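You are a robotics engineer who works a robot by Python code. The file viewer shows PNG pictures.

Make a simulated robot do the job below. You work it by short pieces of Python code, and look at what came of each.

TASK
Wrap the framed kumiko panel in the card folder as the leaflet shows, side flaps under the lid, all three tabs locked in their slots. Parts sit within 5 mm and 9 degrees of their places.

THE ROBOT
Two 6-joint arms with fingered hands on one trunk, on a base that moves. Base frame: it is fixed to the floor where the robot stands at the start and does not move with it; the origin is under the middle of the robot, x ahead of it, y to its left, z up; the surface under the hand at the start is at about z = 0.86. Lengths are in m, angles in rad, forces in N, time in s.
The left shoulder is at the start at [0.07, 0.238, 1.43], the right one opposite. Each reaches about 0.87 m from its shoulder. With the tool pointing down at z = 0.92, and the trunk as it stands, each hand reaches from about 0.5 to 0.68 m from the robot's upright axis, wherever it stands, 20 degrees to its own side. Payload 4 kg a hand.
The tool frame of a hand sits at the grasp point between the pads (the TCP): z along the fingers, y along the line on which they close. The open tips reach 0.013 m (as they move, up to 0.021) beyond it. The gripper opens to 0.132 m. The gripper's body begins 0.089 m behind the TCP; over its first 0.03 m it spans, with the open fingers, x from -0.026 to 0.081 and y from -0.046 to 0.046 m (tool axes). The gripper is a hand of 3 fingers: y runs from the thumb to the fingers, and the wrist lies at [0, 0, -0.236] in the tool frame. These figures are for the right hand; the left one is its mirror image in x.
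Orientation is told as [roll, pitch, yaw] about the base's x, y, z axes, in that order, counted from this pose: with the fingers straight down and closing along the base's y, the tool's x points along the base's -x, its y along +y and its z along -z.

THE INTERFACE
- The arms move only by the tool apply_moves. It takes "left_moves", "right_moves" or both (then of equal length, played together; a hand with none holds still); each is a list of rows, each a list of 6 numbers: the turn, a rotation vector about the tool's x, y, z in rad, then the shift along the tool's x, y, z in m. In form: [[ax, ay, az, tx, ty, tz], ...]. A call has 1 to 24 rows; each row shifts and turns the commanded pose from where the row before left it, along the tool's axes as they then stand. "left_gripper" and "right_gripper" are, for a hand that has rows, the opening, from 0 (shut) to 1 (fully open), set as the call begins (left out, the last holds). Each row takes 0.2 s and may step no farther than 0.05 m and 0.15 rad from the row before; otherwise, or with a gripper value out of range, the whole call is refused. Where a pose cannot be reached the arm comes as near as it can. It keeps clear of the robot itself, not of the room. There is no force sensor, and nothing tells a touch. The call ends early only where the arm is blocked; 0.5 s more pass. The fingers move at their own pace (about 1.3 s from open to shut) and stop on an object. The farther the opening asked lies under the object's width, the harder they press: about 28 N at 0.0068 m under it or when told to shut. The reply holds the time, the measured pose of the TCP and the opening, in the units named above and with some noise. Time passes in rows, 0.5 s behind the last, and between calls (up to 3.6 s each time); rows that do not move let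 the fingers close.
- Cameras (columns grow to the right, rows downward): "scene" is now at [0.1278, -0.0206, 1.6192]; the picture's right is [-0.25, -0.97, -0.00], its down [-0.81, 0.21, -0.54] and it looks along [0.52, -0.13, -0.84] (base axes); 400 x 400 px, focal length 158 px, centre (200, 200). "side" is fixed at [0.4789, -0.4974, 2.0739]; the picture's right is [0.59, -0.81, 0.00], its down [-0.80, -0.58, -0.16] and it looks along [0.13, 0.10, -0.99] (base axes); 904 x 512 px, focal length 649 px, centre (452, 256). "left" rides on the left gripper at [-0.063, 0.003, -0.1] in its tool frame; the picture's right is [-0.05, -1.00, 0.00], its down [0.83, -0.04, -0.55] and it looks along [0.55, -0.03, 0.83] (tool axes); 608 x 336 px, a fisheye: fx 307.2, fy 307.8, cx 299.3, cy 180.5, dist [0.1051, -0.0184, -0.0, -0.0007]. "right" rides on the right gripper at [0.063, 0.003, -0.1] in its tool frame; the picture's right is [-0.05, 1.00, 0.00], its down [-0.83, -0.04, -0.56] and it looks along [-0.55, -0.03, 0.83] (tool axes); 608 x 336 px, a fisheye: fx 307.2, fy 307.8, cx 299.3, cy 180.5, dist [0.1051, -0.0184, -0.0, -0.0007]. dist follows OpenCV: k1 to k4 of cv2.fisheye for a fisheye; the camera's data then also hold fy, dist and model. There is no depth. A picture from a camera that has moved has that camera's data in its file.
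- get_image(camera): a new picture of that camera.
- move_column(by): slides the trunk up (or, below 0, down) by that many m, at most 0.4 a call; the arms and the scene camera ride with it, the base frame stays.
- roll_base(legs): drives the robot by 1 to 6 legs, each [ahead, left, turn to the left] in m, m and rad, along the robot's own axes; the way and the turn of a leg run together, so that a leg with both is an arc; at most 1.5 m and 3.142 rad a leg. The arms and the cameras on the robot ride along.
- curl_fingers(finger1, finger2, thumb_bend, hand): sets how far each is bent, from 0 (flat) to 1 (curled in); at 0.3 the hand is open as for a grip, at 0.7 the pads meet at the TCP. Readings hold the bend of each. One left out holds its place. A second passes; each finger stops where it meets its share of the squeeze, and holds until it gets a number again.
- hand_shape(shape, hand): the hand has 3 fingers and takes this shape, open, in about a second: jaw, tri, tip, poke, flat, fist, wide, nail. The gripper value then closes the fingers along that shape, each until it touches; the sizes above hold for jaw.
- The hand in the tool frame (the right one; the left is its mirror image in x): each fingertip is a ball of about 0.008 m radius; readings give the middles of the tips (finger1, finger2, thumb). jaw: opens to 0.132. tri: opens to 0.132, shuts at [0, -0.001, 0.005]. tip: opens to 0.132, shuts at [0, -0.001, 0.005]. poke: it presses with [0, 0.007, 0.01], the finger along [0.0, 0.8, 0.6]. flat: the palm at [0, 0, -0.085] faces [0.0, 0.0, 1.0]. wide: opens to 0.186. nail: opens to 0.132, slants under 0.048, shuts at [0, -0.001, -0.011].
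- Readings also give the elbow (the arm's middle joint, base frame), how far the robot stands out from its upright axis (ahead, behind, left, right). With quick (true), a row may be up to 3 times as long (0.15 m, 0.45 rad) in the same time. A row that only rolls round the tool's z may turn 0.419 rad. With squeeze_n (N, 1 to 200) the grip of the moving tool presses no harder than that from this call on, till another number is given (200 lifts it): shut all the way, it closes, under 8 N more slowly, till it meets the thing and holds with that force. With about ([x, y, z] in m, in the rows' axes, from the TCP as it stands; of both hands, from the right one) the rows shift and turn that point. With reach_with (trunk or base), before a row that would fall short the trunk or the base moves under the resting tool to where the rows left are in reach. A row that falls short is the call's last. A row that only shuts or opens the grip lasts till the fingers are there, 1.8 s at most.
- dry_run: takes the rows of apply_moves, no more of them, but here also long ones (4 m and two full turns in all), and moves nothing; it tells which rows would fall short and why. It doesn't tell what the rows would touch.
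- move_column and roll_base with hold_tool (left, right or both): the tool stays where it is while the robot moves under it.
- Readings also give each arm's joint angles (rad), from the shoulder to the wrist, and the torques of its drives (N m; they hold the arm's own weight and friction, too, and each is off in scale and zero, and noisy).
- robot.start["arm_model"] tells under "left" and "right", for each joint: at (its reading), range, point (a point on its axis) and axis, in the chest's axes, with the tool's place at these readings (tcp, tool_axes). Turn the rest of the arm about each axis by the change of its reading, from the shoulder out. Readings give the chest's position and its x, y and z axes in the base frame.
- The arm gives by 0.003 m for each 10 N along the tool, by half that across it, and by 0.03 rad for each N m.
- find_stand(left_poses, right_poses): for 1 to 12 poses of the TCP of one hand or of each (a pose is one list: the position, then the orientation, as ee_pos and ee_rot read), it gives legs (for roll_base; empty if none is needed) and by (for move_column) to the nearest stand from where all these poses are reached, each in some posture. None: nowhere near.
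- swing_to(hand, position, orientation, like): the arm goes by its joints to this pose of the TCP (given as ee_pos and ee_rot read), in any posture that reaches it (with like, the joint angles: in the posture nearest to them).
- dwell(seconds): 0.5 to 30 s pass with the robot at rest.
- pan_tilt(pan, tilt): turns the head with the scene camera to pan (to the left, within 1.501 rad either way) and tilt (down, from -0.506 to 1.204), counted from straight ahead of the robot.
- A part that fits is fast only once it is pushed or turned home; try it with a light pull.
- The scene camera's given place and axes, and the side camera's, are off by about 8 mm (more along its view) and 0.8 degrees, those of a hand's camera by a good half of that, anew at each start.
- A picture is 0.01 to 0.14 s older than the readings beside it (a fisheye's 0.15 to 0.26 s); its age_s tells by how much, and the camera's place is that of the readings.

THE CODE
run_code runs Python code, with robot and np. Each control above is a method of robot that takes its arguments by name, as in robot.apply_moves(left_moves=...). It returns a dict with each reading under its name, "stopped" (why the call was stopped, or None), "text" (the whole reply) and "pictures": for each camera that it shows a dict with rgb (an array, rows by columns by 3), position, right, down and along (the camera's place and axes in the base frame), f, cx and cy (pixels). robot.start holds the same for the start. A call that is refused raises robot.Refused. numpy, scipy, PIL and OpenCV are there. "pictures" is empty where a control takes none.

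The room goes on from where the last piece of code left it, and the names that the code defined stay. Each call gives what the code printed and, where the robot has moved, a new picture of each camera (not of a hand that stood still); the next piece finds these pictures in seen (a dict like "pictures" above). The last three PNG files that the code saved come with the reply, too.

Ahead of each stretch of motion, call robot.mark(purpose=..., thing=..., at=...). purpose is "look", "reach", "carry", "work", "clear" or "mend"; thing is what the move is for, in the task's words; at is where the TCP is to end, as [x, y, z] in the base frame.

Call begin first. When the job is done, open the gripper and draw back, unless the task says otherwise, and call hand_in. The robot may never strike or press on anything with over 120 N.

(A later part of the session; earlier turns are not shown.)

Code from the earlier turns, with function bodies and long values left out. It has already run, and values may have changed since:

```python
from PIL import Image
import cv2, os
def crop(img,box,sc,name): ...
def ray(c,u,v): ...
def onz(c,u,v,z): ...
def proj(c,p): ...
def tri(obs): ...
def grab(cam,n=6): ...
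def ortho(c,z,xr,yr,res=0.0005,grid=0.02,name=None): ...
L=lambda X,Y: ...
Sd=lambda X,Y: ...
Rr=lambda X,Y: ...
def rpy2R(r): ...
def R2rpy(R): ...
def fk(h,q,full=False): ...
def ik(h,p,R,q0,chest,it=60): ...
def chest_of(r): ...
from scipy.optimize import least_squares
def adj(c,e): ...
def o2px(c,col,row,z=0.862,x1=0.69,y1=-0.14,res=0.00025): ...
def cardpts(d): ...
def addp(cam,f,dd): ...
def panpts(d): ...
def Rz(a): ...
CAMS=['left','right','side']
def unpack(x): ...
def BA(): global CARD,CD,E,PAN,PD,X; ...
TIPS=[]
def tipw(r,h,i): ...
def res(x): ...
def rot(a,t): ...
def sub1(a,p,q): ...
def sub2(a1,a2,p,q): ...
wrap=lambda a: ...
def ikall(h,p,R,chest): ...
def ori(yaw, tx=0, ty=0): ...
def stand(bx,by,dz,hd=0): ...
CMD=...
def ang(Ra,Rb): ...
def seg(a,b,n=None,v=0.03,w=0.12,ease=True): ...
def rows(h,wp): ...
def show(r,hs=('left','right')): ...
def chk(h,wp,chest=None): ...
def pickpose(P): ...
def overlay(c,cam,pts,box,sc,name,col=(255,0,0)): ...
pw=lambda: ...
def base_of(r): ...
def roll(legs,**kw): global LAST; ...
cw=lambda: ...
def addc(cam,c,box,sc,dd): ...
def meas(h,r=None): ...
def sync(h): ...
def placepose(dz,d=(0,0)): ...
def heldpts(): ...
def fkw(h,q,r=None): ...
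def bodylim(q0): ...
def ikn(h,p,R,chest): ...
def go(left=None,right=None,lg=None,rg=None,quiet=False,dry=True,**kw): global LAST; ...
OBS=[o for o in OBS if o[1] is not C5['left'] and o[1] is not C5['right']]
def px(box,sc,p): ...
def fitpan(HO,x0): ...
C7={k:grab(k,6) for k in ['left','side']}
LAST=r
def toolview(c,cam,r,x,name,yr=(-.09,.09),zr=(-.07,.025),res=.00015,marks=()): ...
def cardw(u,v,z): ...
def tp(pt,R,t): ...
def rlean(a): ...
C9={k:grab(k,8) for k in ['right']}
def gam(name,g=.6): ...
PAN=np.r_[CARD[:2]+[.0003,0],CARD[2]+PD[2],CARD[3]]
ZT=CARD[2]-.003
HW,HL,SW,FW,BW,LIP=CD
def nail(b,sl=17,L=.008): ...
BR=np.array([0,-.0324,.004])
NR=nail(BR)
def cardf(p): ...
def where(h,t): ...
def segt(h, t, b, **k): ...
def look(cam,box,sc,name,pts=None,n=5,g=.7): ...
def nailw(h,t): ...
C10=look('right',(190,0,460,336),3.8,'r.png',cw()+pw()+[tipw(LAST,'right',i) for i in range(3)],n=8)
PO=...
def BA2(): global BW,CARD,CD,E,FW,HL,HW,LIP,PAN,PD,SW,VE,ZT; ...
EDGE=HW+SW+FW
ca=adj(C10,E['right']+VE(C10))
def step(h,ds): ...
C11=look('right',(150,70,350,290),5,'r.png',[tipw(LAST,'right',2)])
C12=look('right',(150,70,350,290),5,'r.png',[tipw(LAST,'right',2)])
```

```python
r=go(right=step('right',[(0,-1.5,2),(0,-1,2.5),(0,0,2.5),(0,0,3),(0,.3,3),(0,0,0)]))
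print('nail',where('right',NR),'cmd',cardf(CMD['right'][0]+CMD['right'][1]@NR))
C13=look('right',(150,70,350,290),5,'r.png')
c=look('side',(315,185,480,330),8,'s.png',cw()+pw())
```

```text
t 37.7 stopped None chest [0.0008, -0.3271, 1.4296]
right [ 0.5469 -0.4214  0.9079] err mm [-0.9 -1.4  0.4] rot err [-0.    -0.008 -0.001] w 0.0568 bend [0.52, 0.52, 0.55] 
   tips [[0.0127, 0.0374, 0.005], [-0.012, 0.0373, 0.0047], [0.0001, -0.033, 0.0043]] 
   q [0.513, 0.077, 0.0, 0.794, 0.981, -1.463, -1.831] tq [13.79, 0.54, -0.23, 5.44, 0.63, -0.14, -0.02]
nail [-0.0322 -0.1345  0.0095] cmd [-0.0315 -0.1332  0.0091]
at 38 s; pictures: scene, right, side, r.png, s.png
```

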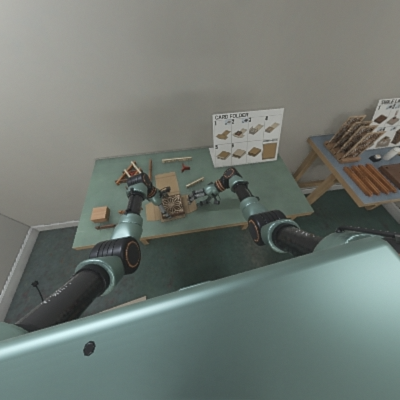

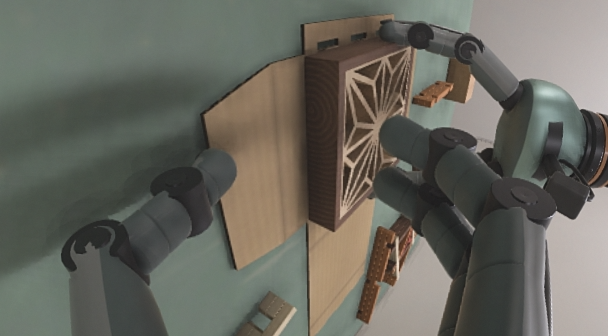

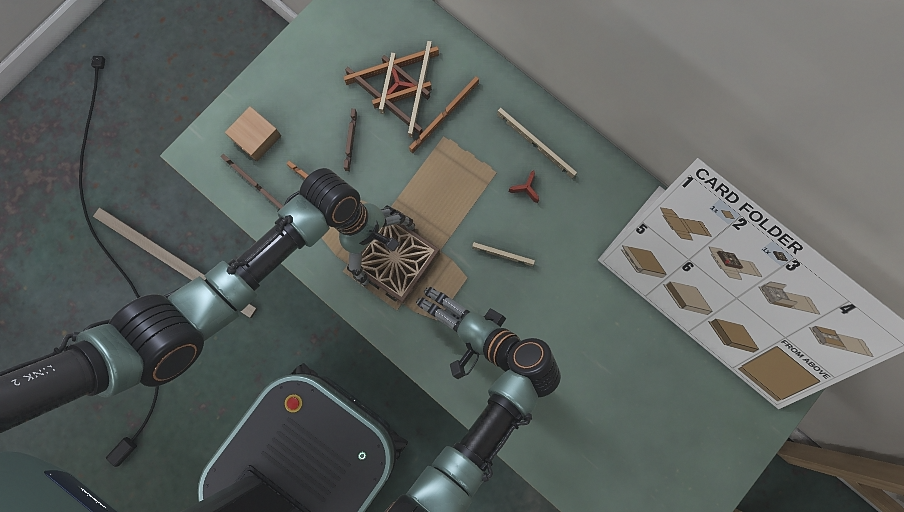

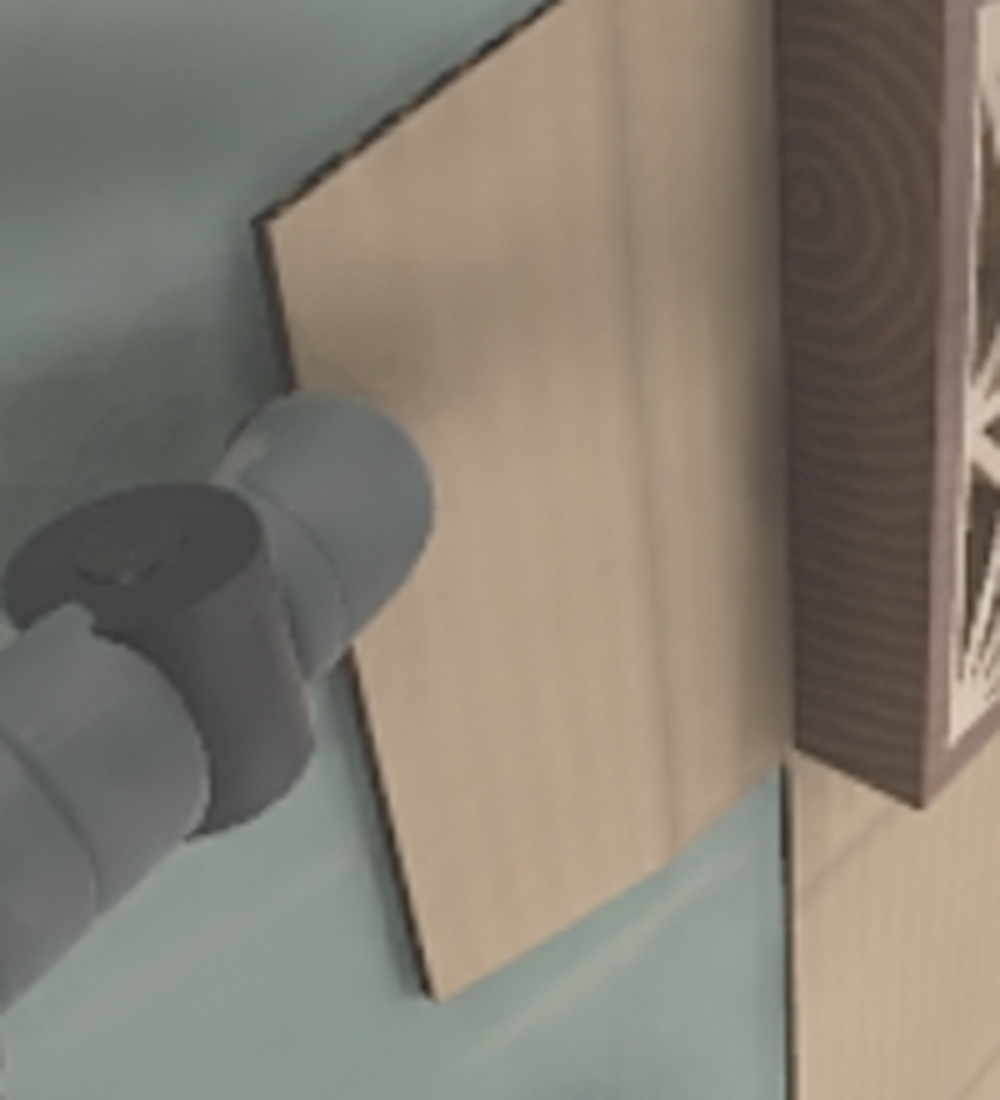

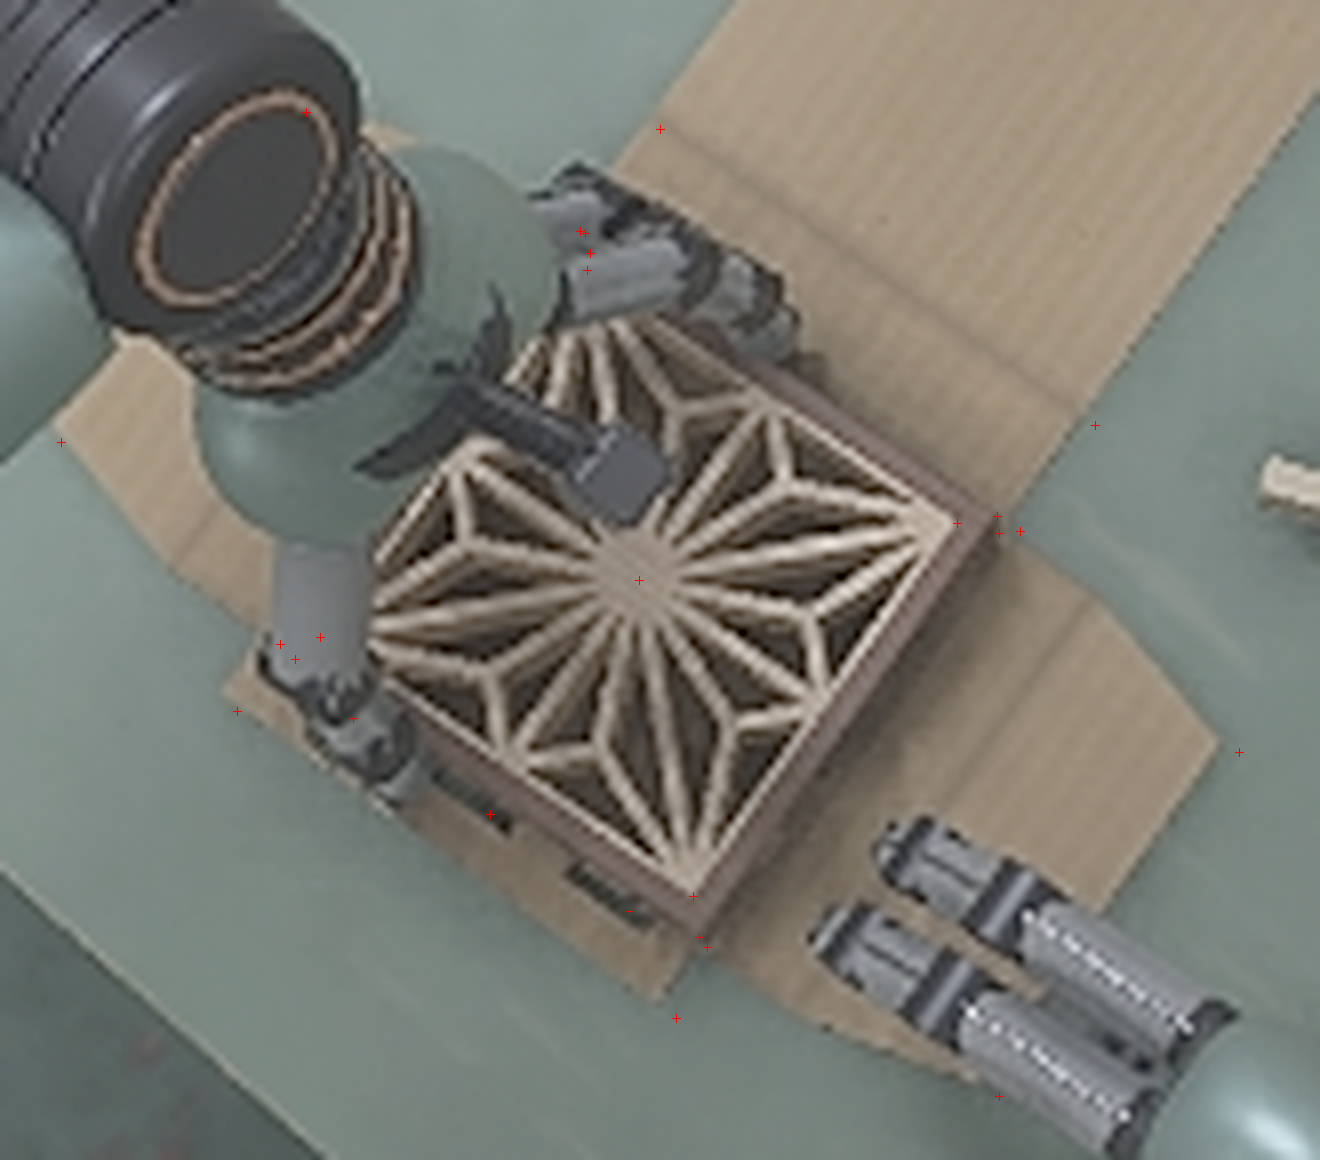

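```python
TH=.0026;LID=.1265;FF=.0295;TAB=.003
def model(st):
    """st: x,y,yaw, aR1,aR2,aL1,aL2,aB1,aB2,aB3 (rad). Points on the inner (top when flat) face; suffix _o is the outer face."""
    x,y,yaw,r1,r2,l1,l2,b1,b2,b3=st;P={};zc=CARD[2]-TH/2
    def put(n,p,nrm): P[n]=np.array(p)+np.array(nrm)*TH/2;P[n+'_o']=np.array(p)-np.array(nrm)*TH/2
    up=np.array([0,0,1.])
    for n,(u,v) in dict(s1=(-HL,.04),s2=(-HL,0),s3=(-HL,-.04),lipL=(-HL-LIP,HW),lipR=(-HL-LIP,-HW),bL=(HL,HW),bR=(HL,-HW),aL=(-HL+.003,HW),aR=(-HL+.003,-HW)).items(): put(n,[u,v,0],up)
    for s,k,a1,a2 in ((-1,'R',r1,r2),(1,'L',l1,l2)):
        d=lambda a:np.array([0,s*np.cos(a),np.sin(a)]);nr=lambda a:np.array([0,-s*np.sin(a),np.cos(a)])
        h=np.array([0,s*HW,0])+SW*d(a1);t=h+FW*d(a1+a2)
        put(k+'mN',h+[-HL+.003,0,0],nr(a1+a2/2));put(k+'mF',h+[HL-.003,0,0],nr(a1+a2/2));put(k+'N',t+[-HL+.0145,0,0],nr(a1+a2));put(k+'F',t+[HL-.0145,0,0],nr(a1+a2))
    d=lambda a:np.array([np.cos(a),0,np.sin(a)]);nr=lambda a:np.array([-np.sin(a),0,np.cos(a)])
    h2=np.array([HL,0,0])+BW*d(b1);h3=h2+LID*d(b1+b2);e=h3+FF*d(b1+b2+b3)
    for s,k in ((-1,'R'),(1,'L')):
        put('c'+k,h2+[0,s*HW,0],nr(b1+b2/2));put('d'+k,h3+[0,s*HW,0],nr(b1+b2+b3/2));put('e'+k,e+[0,s*HW,0],nr(b1+b2+b3))
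    return {k:np.array([x,y,zc])+Rz(yaw)@p for k,p in P.items()}
LINES=['lipL aL bL cL dL eL eR dR cR bR aR lipR lipL','aR RmN RN RF RmF bR bL LmF LF LN LmN aL','RmN RmF','LmN LmF','cL cR','dL dR']
ST=np.r_[CARD[:2],CARD[3],np.zeros(7)]
def wire(c,cam,box,sc,name,st=None,pan=True,ve=0,g=.7,pts=(),outer=False):
    im=np.array(crop(c['rgb'],box,sc,name));im=np.ascontiguousarray((255*(im/255.)**g).astype(np.uint8));ca=adj(c,E[cam]+ve);P=model(ST if st is None else st)
    def ln(a,b,col):
        q=a+(b-a)*np.linspace(0,1,9)[:,None]
        if ((q-ca['position'])@ca['along']).min()<0.01:return
        for u in (proj(ca,q)+.5-np.array(box[:2]))*sc: cv2.circle(im,(int(round(u[0])),int(round(u[1]))),1,col,-1)
    for l in LINES:
        n=l.split()
        for a,b in zip(n,n[1:]): ln(P[a+('_o' if outer else '')],P[b+('_o' if outer else '')],(255,0,0))
    if pan:
        Q={k:PAN[:3]+Rz(PAN[3])@np.array(v) for k,v in panpts(PD).items()};n='oFL oFR oNR oNL oFL'.split()
        for a,b in zip(n,n[1:]): ln(Q[a],Q[b],(0,255,255))
    for p in pts:
        u,v=(proj(ca,p)+.5-box[:2])*sc;cv2.drawMarker(im,(int(round(u)),int(round(v))),(255,255,0),cv2.MARKER_CROSS,9,1)
    Image.fromarray(im).save(name)
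def fitst(obs,free,st0=None,pan=False):
    """obs: (cam,c,box,sc,{name:(X,Y)}); names starting with p. are panel points"""
    global ST,PAN
    st0=np.array(ST if st0 is None else st0);hv=[o for o in obs if o[0]!='side'];nf=len(free);PP=panpts(PD)
    def f(x):
        st=st0.copy();st[free]=x[:nf];P=model(st);pp=x[nf:nf+3];V=x[nf+3:].reshape(-1,6);r=[];i=0
        P.update({'p.'+k:np.r_[pp[:2],PAN[2]]+Rz(pp[2])@np.array(v) for k,v in PP.items()})
        for cam,c,box,sc,dd in obs:
            ve=0
            if cam!='side': ve=V[i];i+=1
            ca=adj(c,E[cam]+ve)
            for k,p in dd.items(): r+=list((proj(ca,P[k])-px(box,sc,p))/.5)
        return np.r_[r,(V/np.array([.001]*3+[.003]*3)).ravel(),(pp-PAN[[0,1,3]])/(np.array([.02,.02,.2]) if pan else np.array([.0004,.0004,.003])),(x[:nf]-st0[free])/3]
    o=least_squares(f,np.r_[st0[free],PAN[[0,1,3]],np.zeros(6*len(hv))]);ST=st0.copy();ST[free]=o.x[:nf]
    if pan: PAN[[0,1,3]]=o.x[nf:nf+3]
    n=2*sum(len(o_[4]) for o_ in obs)
    print('card',ST[:3],'angles',np.degrees(ST[3:]).round(1),'panel',o.x[nf:nf+3],'offset mm',(Rz(ST[2]).T@np.r_[o.x[nf:nf+2]-ST[:2],0])[:2]*1e3,'deg',np.degrees(o.x[nf+2]-ST[2]).round(2),'\nres px',(o.fun[:n]/2).round(1))
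    return o.x[nf+3:].reshape(-1,6)
V=fitst([('side',c,(315,185),8,dict(lipL=(221,692),lipR=(657,1002),s3=(610,896),LN=(50,425),cR=(1076,413))),
 ('right',C13,(150,70),5,{'RN':(272,221),'RF':(438,1001),'RmF':(677,862),'bR':(789,762),'p.bFR':(795,749),'p.oFR':(923,809)})],[0,1,2,3,4])
wire(C13,'right',(170,0,440,336),3.8,'r.png',ve=V[0])
print(cardf(model(ST)['RN']),cardf(model(ST)['RF']))
```

```text
card [ 0.5776 -0.2941  0.0068] angles [ 1.8 -0.6  0.   0.   0.   0.   0. ] panel [ 0.5771 -0.2982  0.0217] offset mm [-0.4644 -4.1083] deg 0.85 
res px [ 0.2  0.  -0.1  0.4  0.1  0.2  0.2 -0.6  0.9  0.7 -0.2  0.2 -0.   0.3  0.7 -1.5  0.3  0.8 -0.5 -0.1 -0.4  0.1]
[-0.0498 -0.131   0.0048] [ 0.0476 -0.1323  0.0048]
at 38 s; pictures: r.png
```

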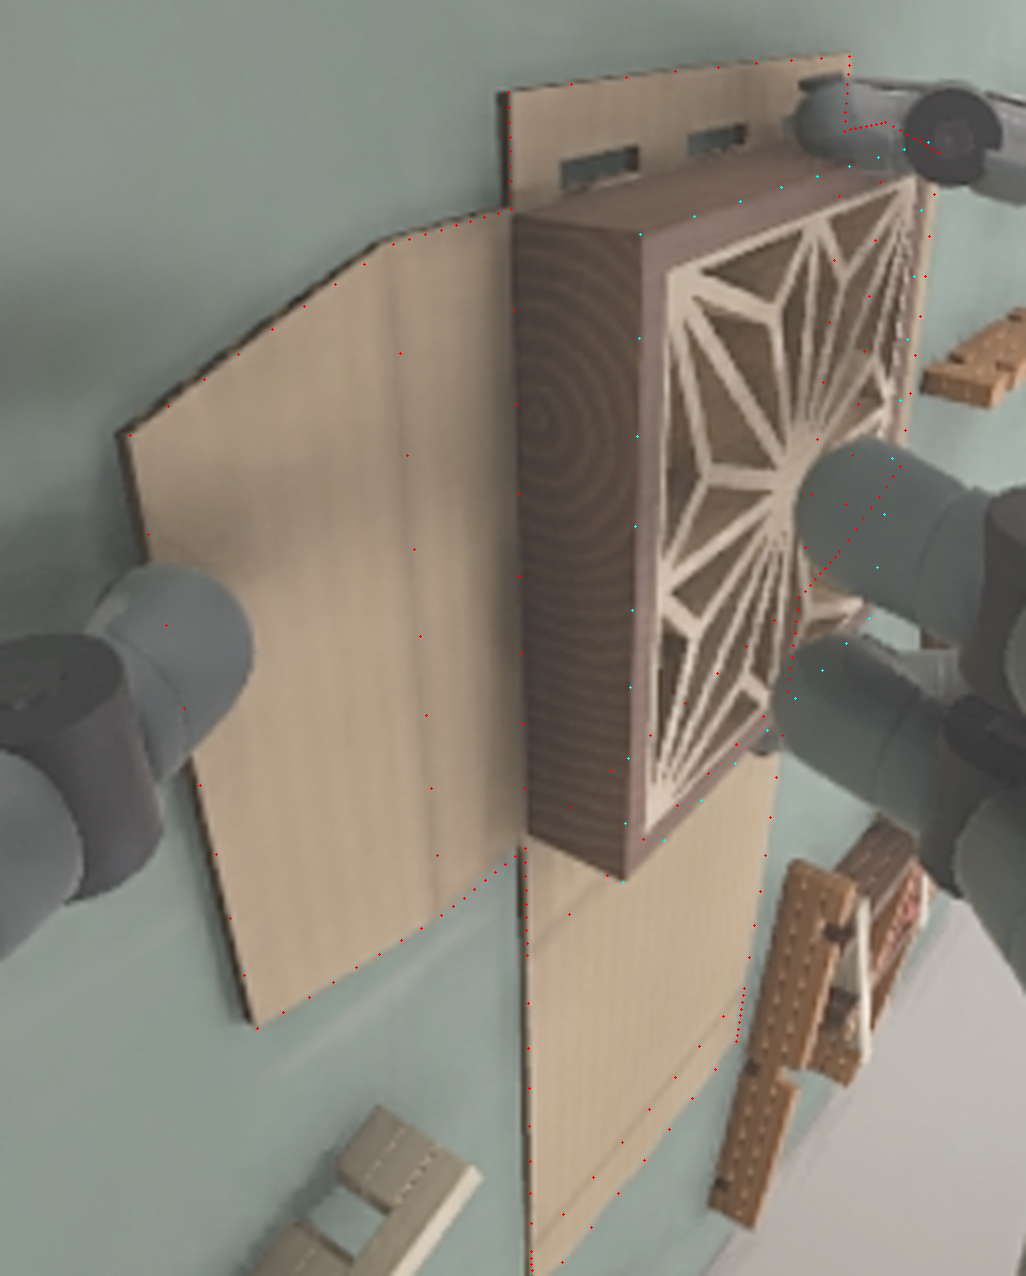

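```python
def ballfit(c,cam,ve,box,sc,pts,rad=.0082):
    ca=adj(c,E[cam]+ve);ds=np.array([ray(ca,*px(box,sc,p)) for p in pts])
    m=np.linalg.lstsq(ds,np.ones(len(ds)),rcond=None)[0];cs=1/np.linalg.norm(m);m*=cs;half=np.arccos(cs)
    return ca,m,half
st_keep=ST.copy()
for nm,c_,dd,pts,box,sc,ve in [('C13',C13,None,[(352,395),(392,412),(422,450),(433,495),(425,540)],(150,70),5,V[0]),
   ('C10',C10,None,[(490,436),(530,458),(560,495),(571,540),(563,585)],(130,60),5,VE(C10))]:
    ca,m,half=ballfit(c_,'right',ve,box,sc,pts)
    # intersect with the plane u=-0.032
    o=cardf(ca['position']);d=Rz(CARD[3]).T@m;t=(-.032-o[0])/d[0];print(nm,o+t*d,'dist',t,'radius',t*np.sin(half),proj(ca,ca['position']+m))
Image.fromarray(np.hstack([np.array(crop(x['rgb'],(170,100,270,230),3.5,'t.png')) for x in (C10,C11,C12,C13)])).save('r.png');gam('r.png',.55)
```

```text
C13 [-0.032  -0.1398  0.0186] dist 0.1262373898374213 radius 0.008470994948585362 [215.2174 168.9568]
C10 [-0.032  -0.1464  0.0119] dist 0.12630018687216668 radius 0.009018910211846996 [221.4021 168.2861]
at 38 s; pictures: t.png, r.png
```

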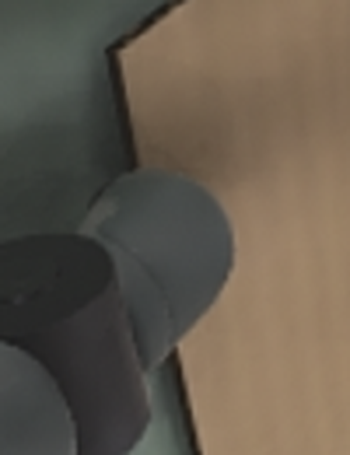

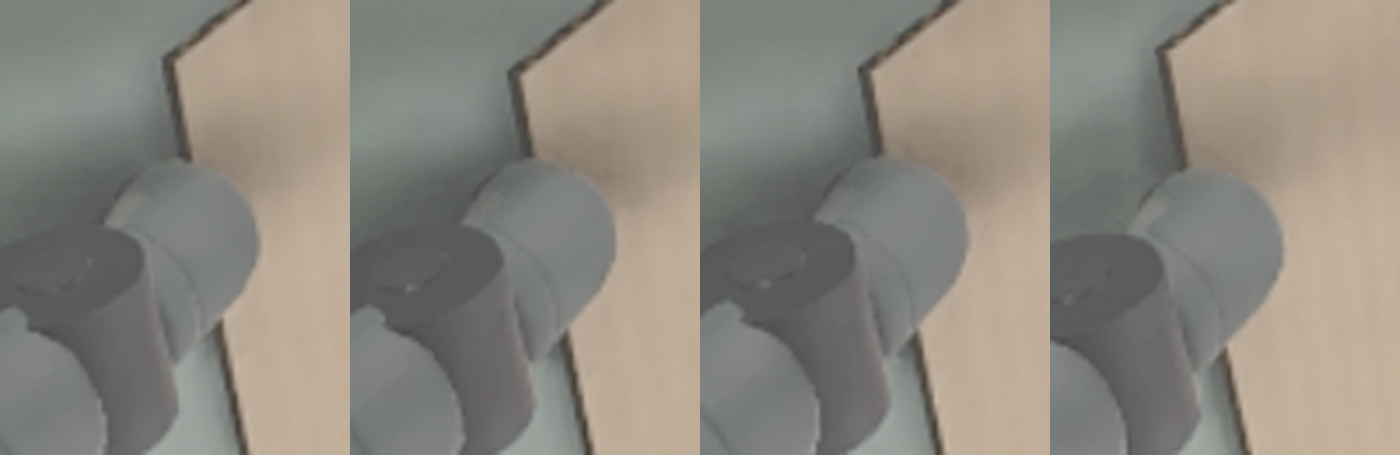

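```python
r=robot.dwell(seconds=0.5);LAST=r;show(r)
C14=grab('right',8);C13b=C13
Image.fromarray(np.hstack([np.array(crop(x['rgb'],(170,90,280,290),4,'t.png')) for x in (C10,C13,C14)])).save('r.png');gam('r.png',.6)
d=np.abs(C14['rgb'].astype(int)-C13['rgb']).sum(2);Image.fromarray(np.clip(d*4,0,255).astype(np.uint8)).resize((1216,672)).save('l.png')
```

```text
t 38.2 stopped None chest [0.0008, -0.3272, 1.4296]
left [ 0.5758 -0.2764  0.8862] err mm [ 3.5 -1.8  4.3] rot err [ 0.003 -0.004 -0.003] w 0.1178 bend [0.35, 0.35, 0.35] 
   tips [[-0.0114, 0.0654, 0.0065], [0.0124, 0.0658, 0.0058], [-0.0004, -0.0655, 0.0053]] 
   q [0.586, -0.206, 0.0, 0.834, 0.147, -1.384, 0.106] tq [13.59, -2.35, 0.89, 4.59, 0.39, -0.02, -0.05]
right [ 0.547  -0.4216  0.908 ] err mm [-0.8 -1.6  0.5] rot err [-0.    -0.008 -0.001] w 0.056 bend [0.52, 0.52, 0.56] 
   tips [[0.0127, 0.0374, 0.005], [-0.012, 0.0373, 0.0047], [0.0001, -0.033, 0.0043]] 
   q [0.515, 0.077, 0.0, 0.792, 0.981, -1.463, -1.831] tq [13.27, 0.41, 0.0, 5.63, 0.58, -0.13, 0.02]
at 38 s; pictures: scene, side, t.png, r.png, l.png
```

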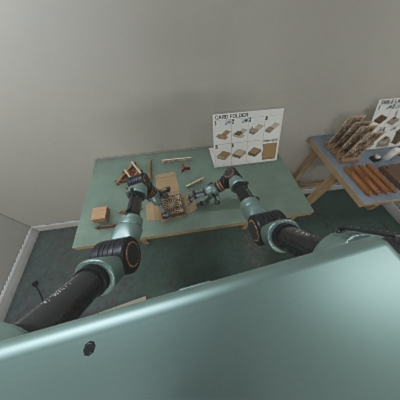

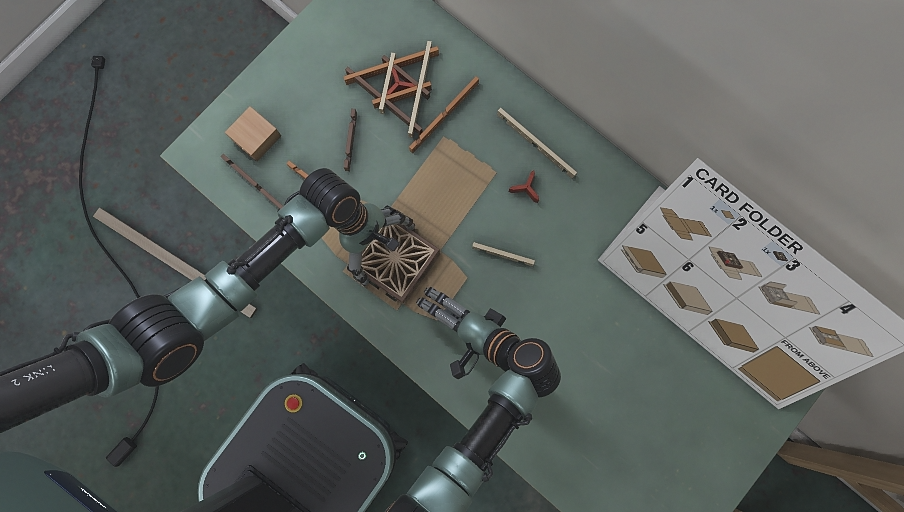

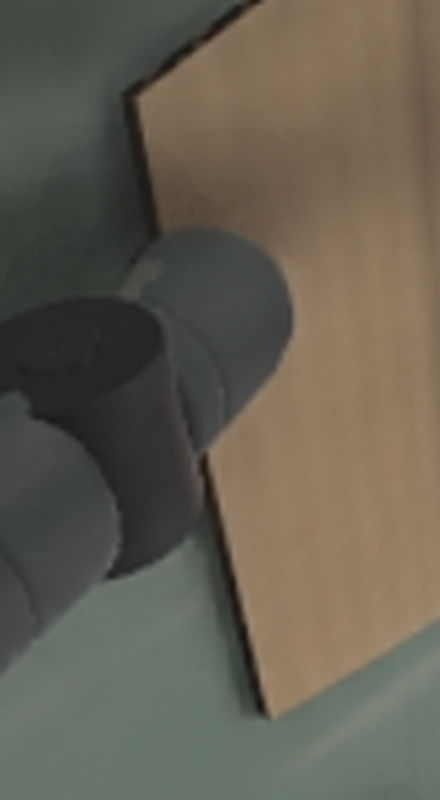

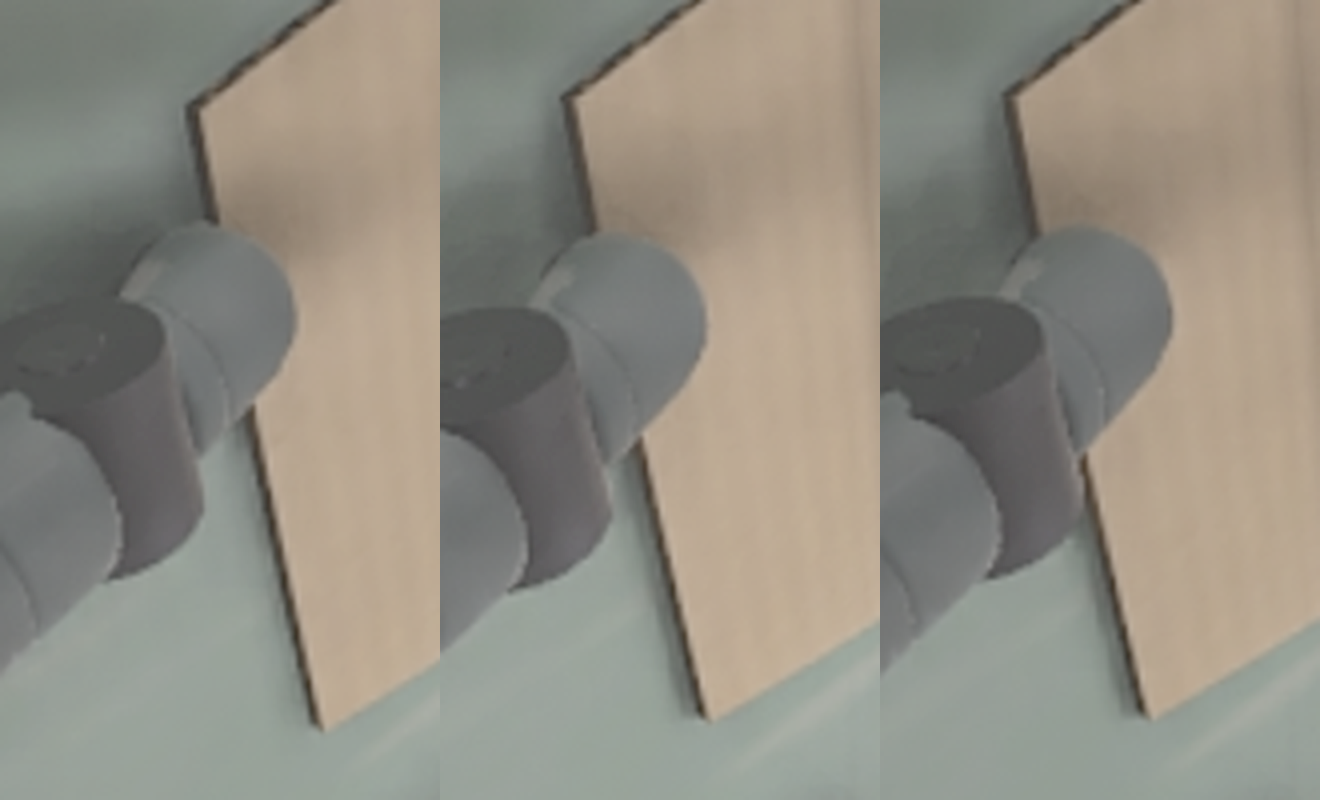

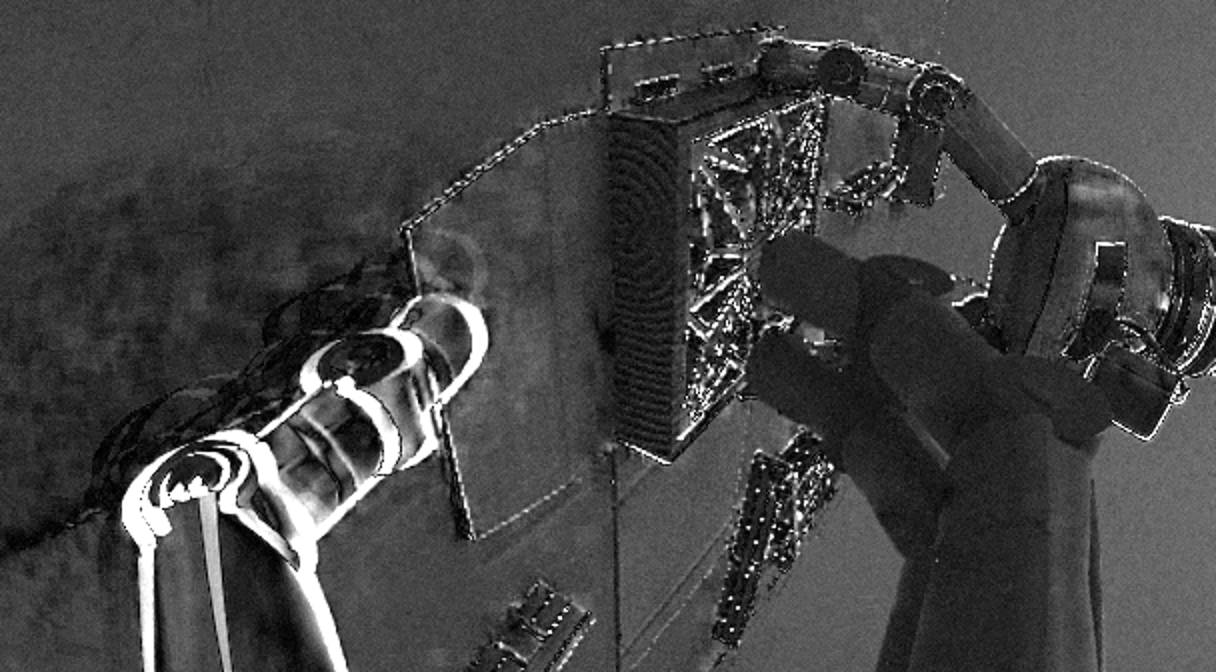

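```python
def profile(c,cam,ve,h,name,yr=(-.09,-.03),zr=(-.06,.025),res=.00008,x=0):
    p,R=meas(h);ca=adj(c,E[cam]+ve);print('view dir in tool',R.T@((p+R@[0,-.066,0]-ca['position'])/np.linalg.norm(p+R@[0,-.066,0]-ca['position'])))
    ys=np.arange(yr[0],yr[1],res);zs=np.arange(zr[0],zr[1],res);Z,Y=np.meshgrid(zs,ys,indexing='ij')
    uv=proj(ca,p+np.stack([np.full_like(Y,x),Y,Z],-1)@R.T).astype(np.float32)
    im=cv2.remap(c['rgb'],uv[...,0],uv[...,1],cv2.INTER_CUBIC);im=(255*(im/255.)**.55).astype(np.uint8)
    for y in np.arange(-.09,.09,.005):
        for z in np.arange(-.09,.03,.005): cv2.circle(im,(int(round((y-yr[0])/res)),int(round((z-zr[0])/res))),1,(0,255,255),-1)
    t=LAST[h+'_fingertips'][2];cv2.circle(im,(int((t[1]-yr[0])/res),int((t[2]-zr[0])/res)),int(.008/res),(255,0,0),1)
    return im
Image.fromarray(np.hstack([profile(C10,'right',VE(C10),'left',None,yr=(-.09,-.04)),profile(C12,'right',0,'left',None,yr=(-.09,-.04))])).save('r.png')
```

```text
view dir in tool [0.9932 0.116  0.0055]
view dir in tool [0.9933 0.1153 0.009 ]
at 38 s; pictures: r.png
```

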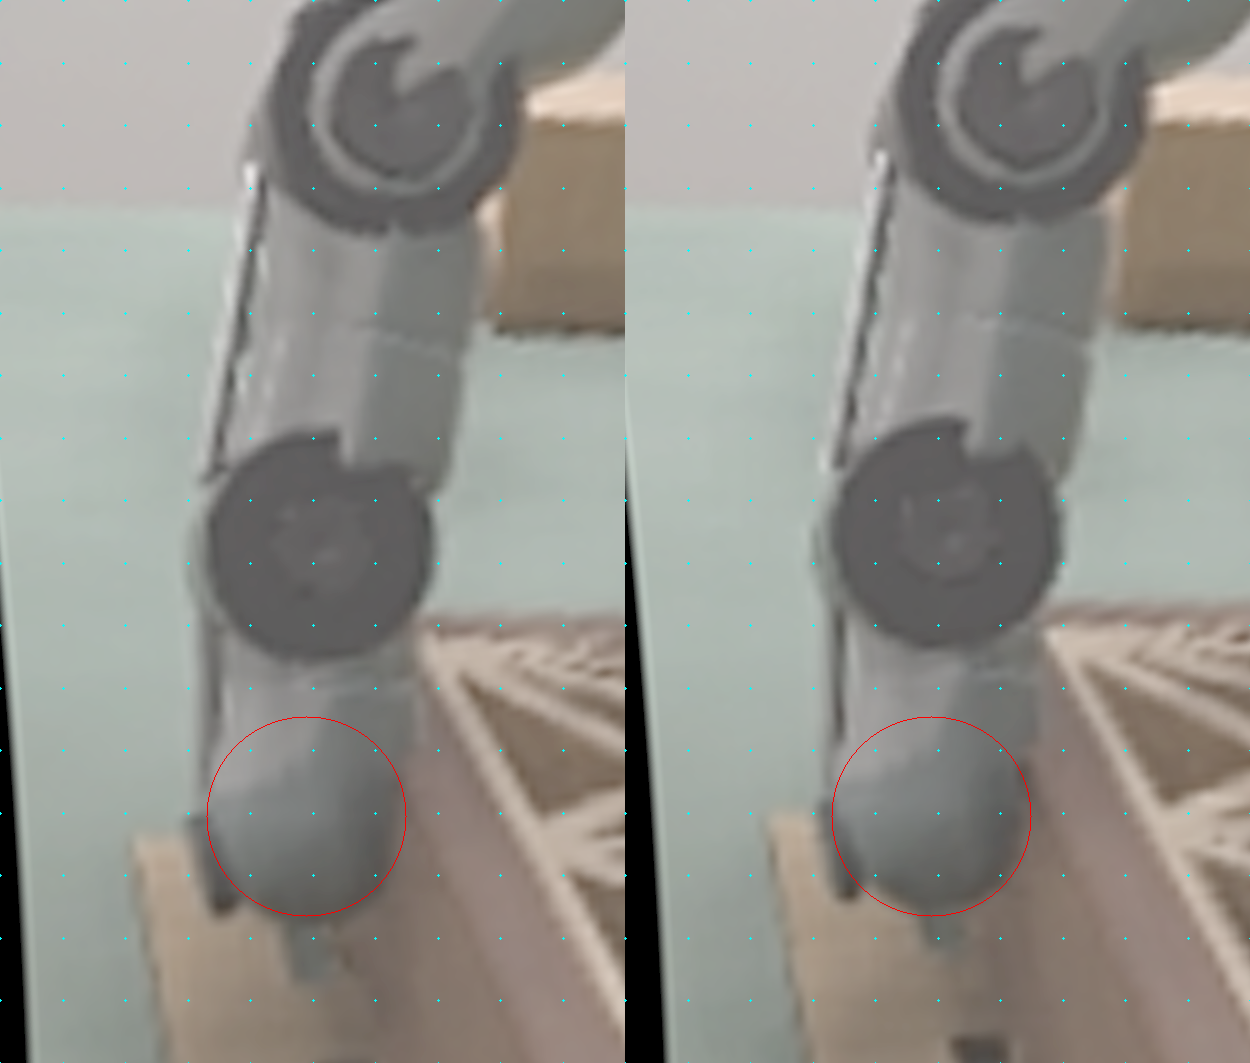

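```python
robot.mark(purpose='mend',thing='framed kumiko panel, 4 mm off the middle of the base',at=[.576,-.272,.886])
p,R=CMD['left'];G=rot([0,0,1],ST[2]-PAN[3]);ctr=np.r_[PAN[:2],p[2]]
sh=np.r_[ST[:2]+[.0003,.0004]-PAN[:2],0]+(G@(p-ctr)-(p-ctr));print(sh)
wp=[(p+[0,0,.004],R),(p+[0,0,.007],R),(p+.5*sh+[0,0,.007],rot([0,0,1],(ST[2]-PAN[3])/2)@R),(p+sh+[0,0,.007],G@R),(p+sh+[0,0,.005],G@R),(p+sh+[0,0,.001],G@R),(p+sh+[0,0,-.003],G@R),(p+sh+[0,0,-.003],G@R)]
r=go(left=wp)
PAN[:2]=ST[:2];PAN[3]=ST[2]
cs=grab('side',5);cr=grab('right',5)
wire(cs,'side',(315,185,480,330),8,'s.png');wire(cr,'right',(170,0,440,336),3.8,'r.png')
```

```text
[0.001 0.005 0.   ]
t 39.8 stopped None chest [-0.0013, -0.327, 1.43]
left [ 0.578  -0.2712  0.8854] err mm [ 4.7 -1.6  6.5] rot err [ 0.001 -0.006  0.004] w 0.1177 bend [0.35, 0.35, 0.35] 
   tips [[-0.0117, 0.0653, 0.0059], [0.0124, 0.0658, 0.0058], [-0.0004, -0.0655, 0.0053]] 
   q [0.597, -0.195, 0.0, 0.815, 0.157, -1.379, 0.091] tq [12.85, -0.76, 0.86, 3.46, 0.07, 0.26, -0.07]
at 40 s; pictures: scene, left, side, s.png, r.png
```

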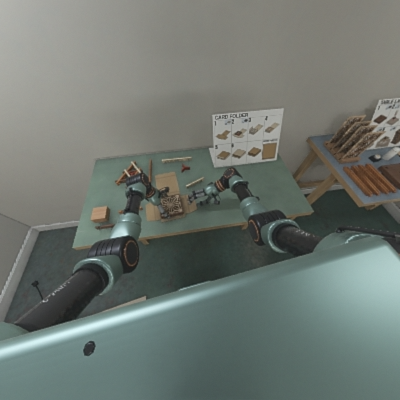

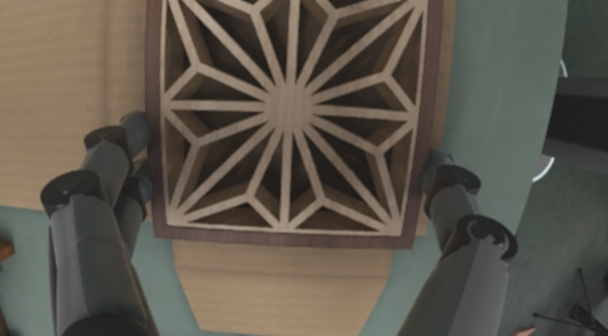

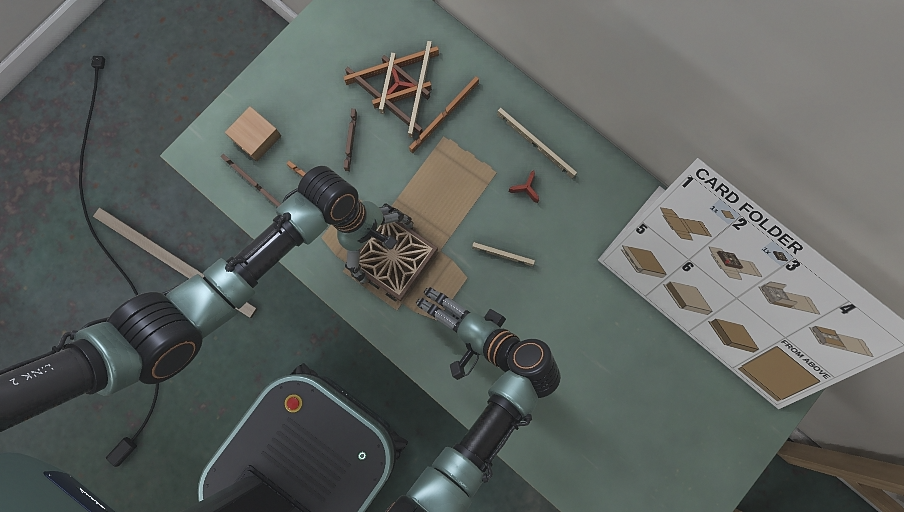

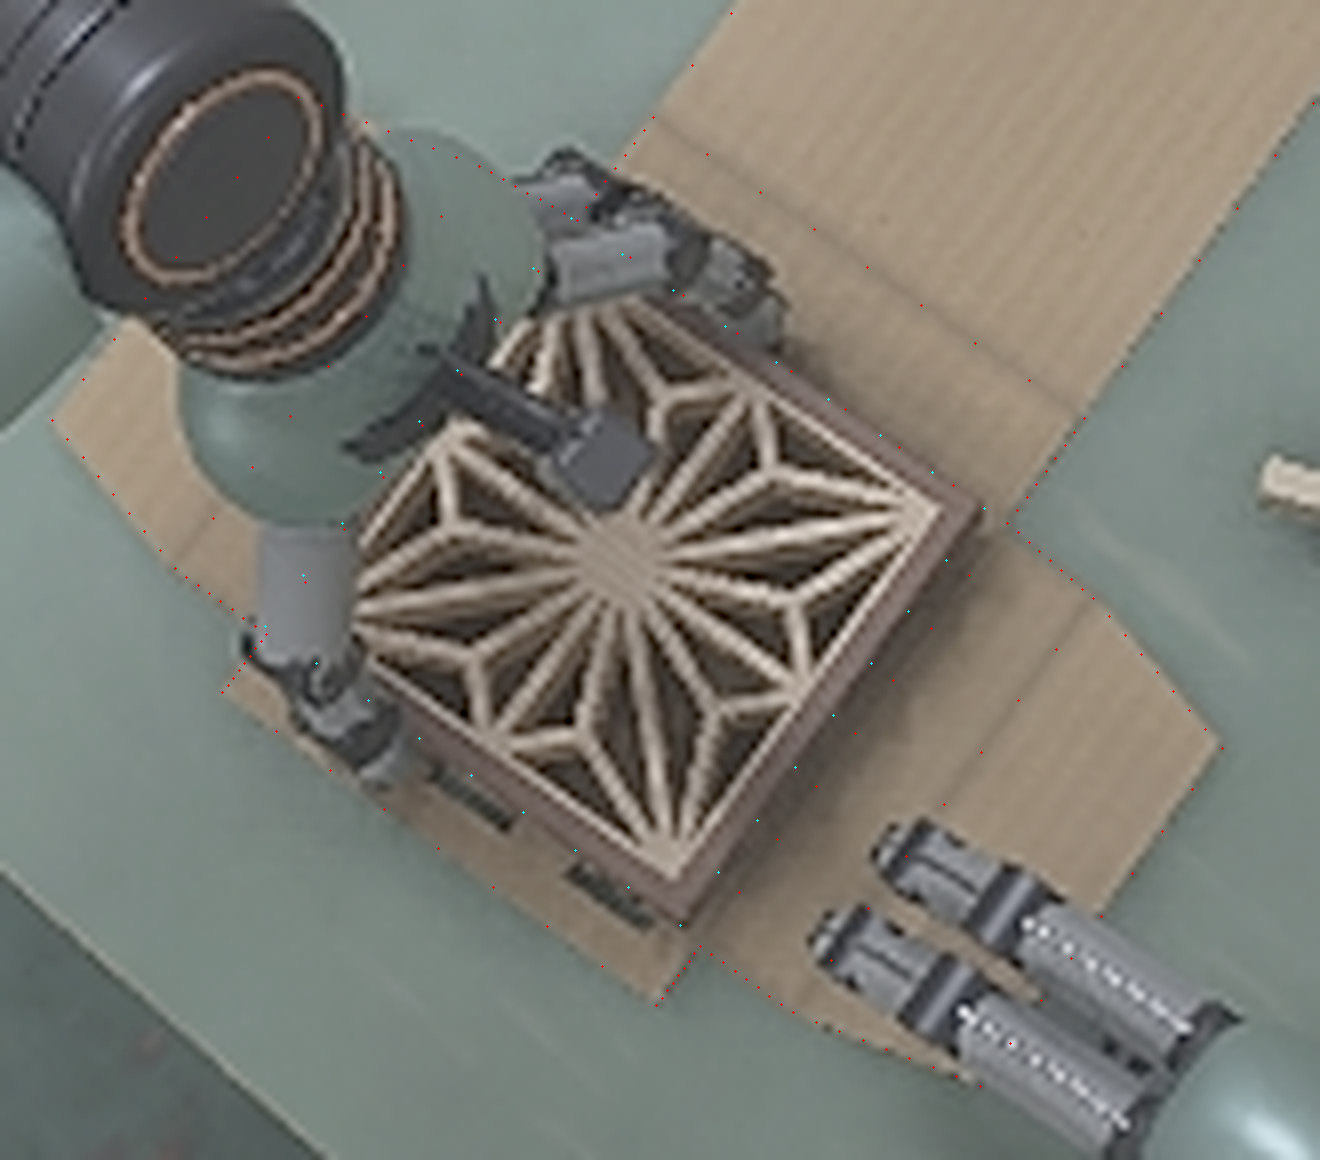

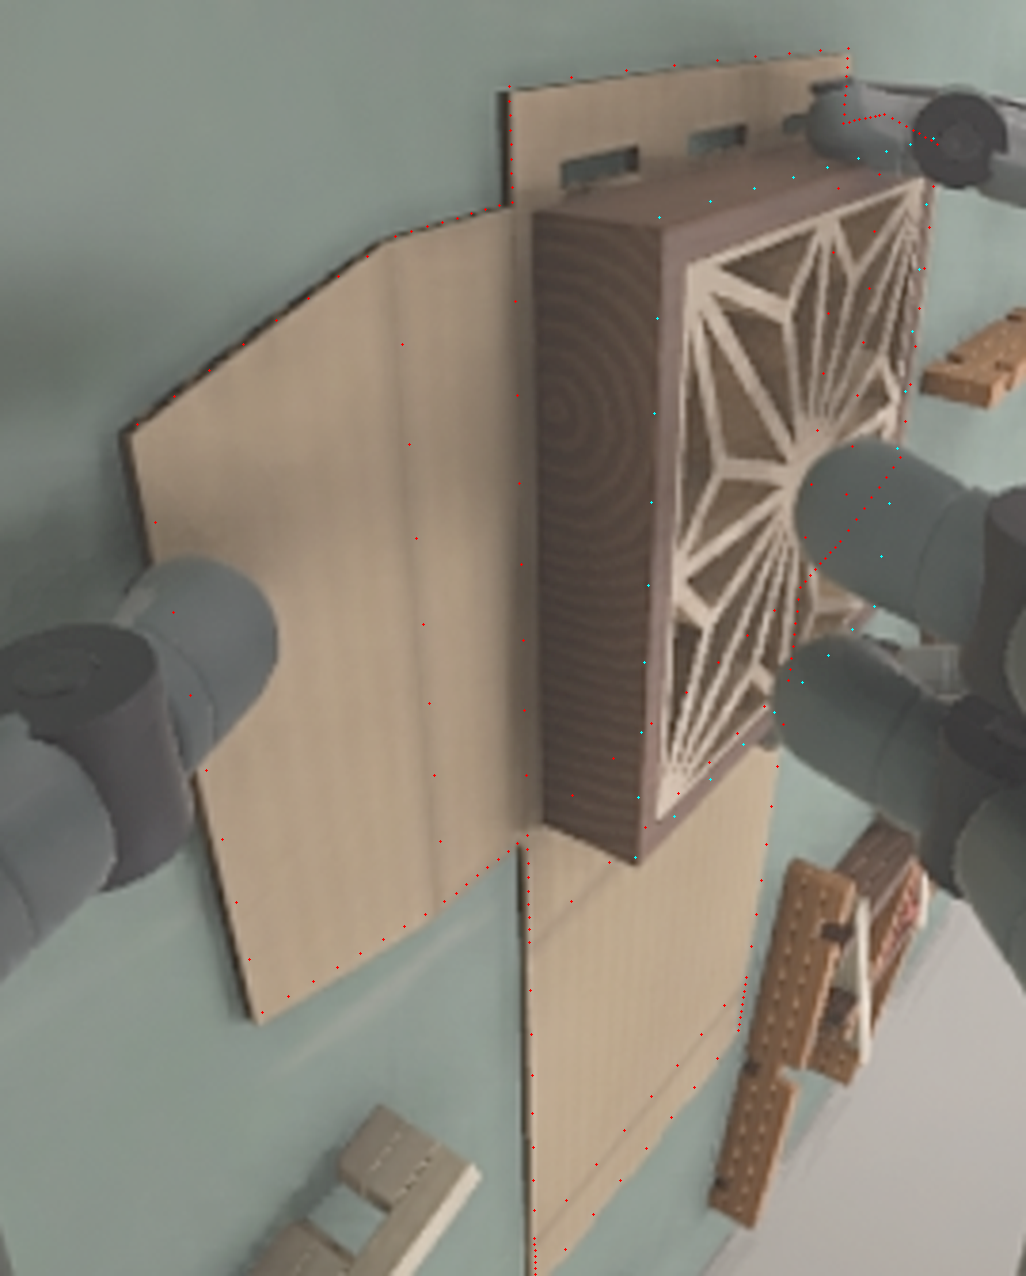

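```python
def ballpath(h,pts,R=None,t=None):
    R=CMD[h][1] if R is None else R;t=BR if t is None else t
    return [tp(cardw(u,v,ZT+z),R,t) for u,v,z in pts]
def rep(h,t=None):
    t=BR if t is None else t;print(h,'ball meas',where(h,t),'cmd',cardf(CMD[h][0]+CMD[h][1]@t))
u=-.031
pts=[(u,-.141,.015),(u,-.1415,.009),(u,-.139,.0072),(u,-.137,.0072),(u,-.135,.0075),(u,-.1342,.0095),(u,-.1337,.012),(u,-.1332,.015),(u,-.1326,.018),(u,-.1318,.021),(u,-.1318,.021)]
robot.mark(purpose='work',thing='right side flap of the card folder',at=ballpath('right',pts)[-1][0].tolist())
r=go(right=ballpath('right',pts));rep('right')
cs=grab('side',5);cr=grab('right',5)
wire(cs,'side',(315,185,480,330),8,'s.png');wire(cr,'right',(170,0,440,336),3.8,'r.png')
```

```text
t 42.5 stopped None chest [-0.0005, -0.3286, 1.4291]
right [ 0.5476 -0.4173  0.9104] err mm [-0.7 -3.3  1.4] rot err [-0.006 -0.007 -0.002] w 0.0573 bend [0.52, 0.52, 0.57] 
   tips [[0.0127, 0.0374, 0.005], [-0.012, 0.0373, 0.0047], [-0.0008, -0.0342, 0.0062]] 
   q [0.511, 0.066, 0.0, 0.813, 0.963, -1.464, -1.812] tq [13.57, -4.07, 0.05, 5.21, 1.36, -0.21, -0.06]
right ball meas [-0.0316 -0.1352  0.0225] cmd [-0.031  -0.1318  0.021 ]
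at 44 s; pictures: scene, right, side, s.png, r.png
```

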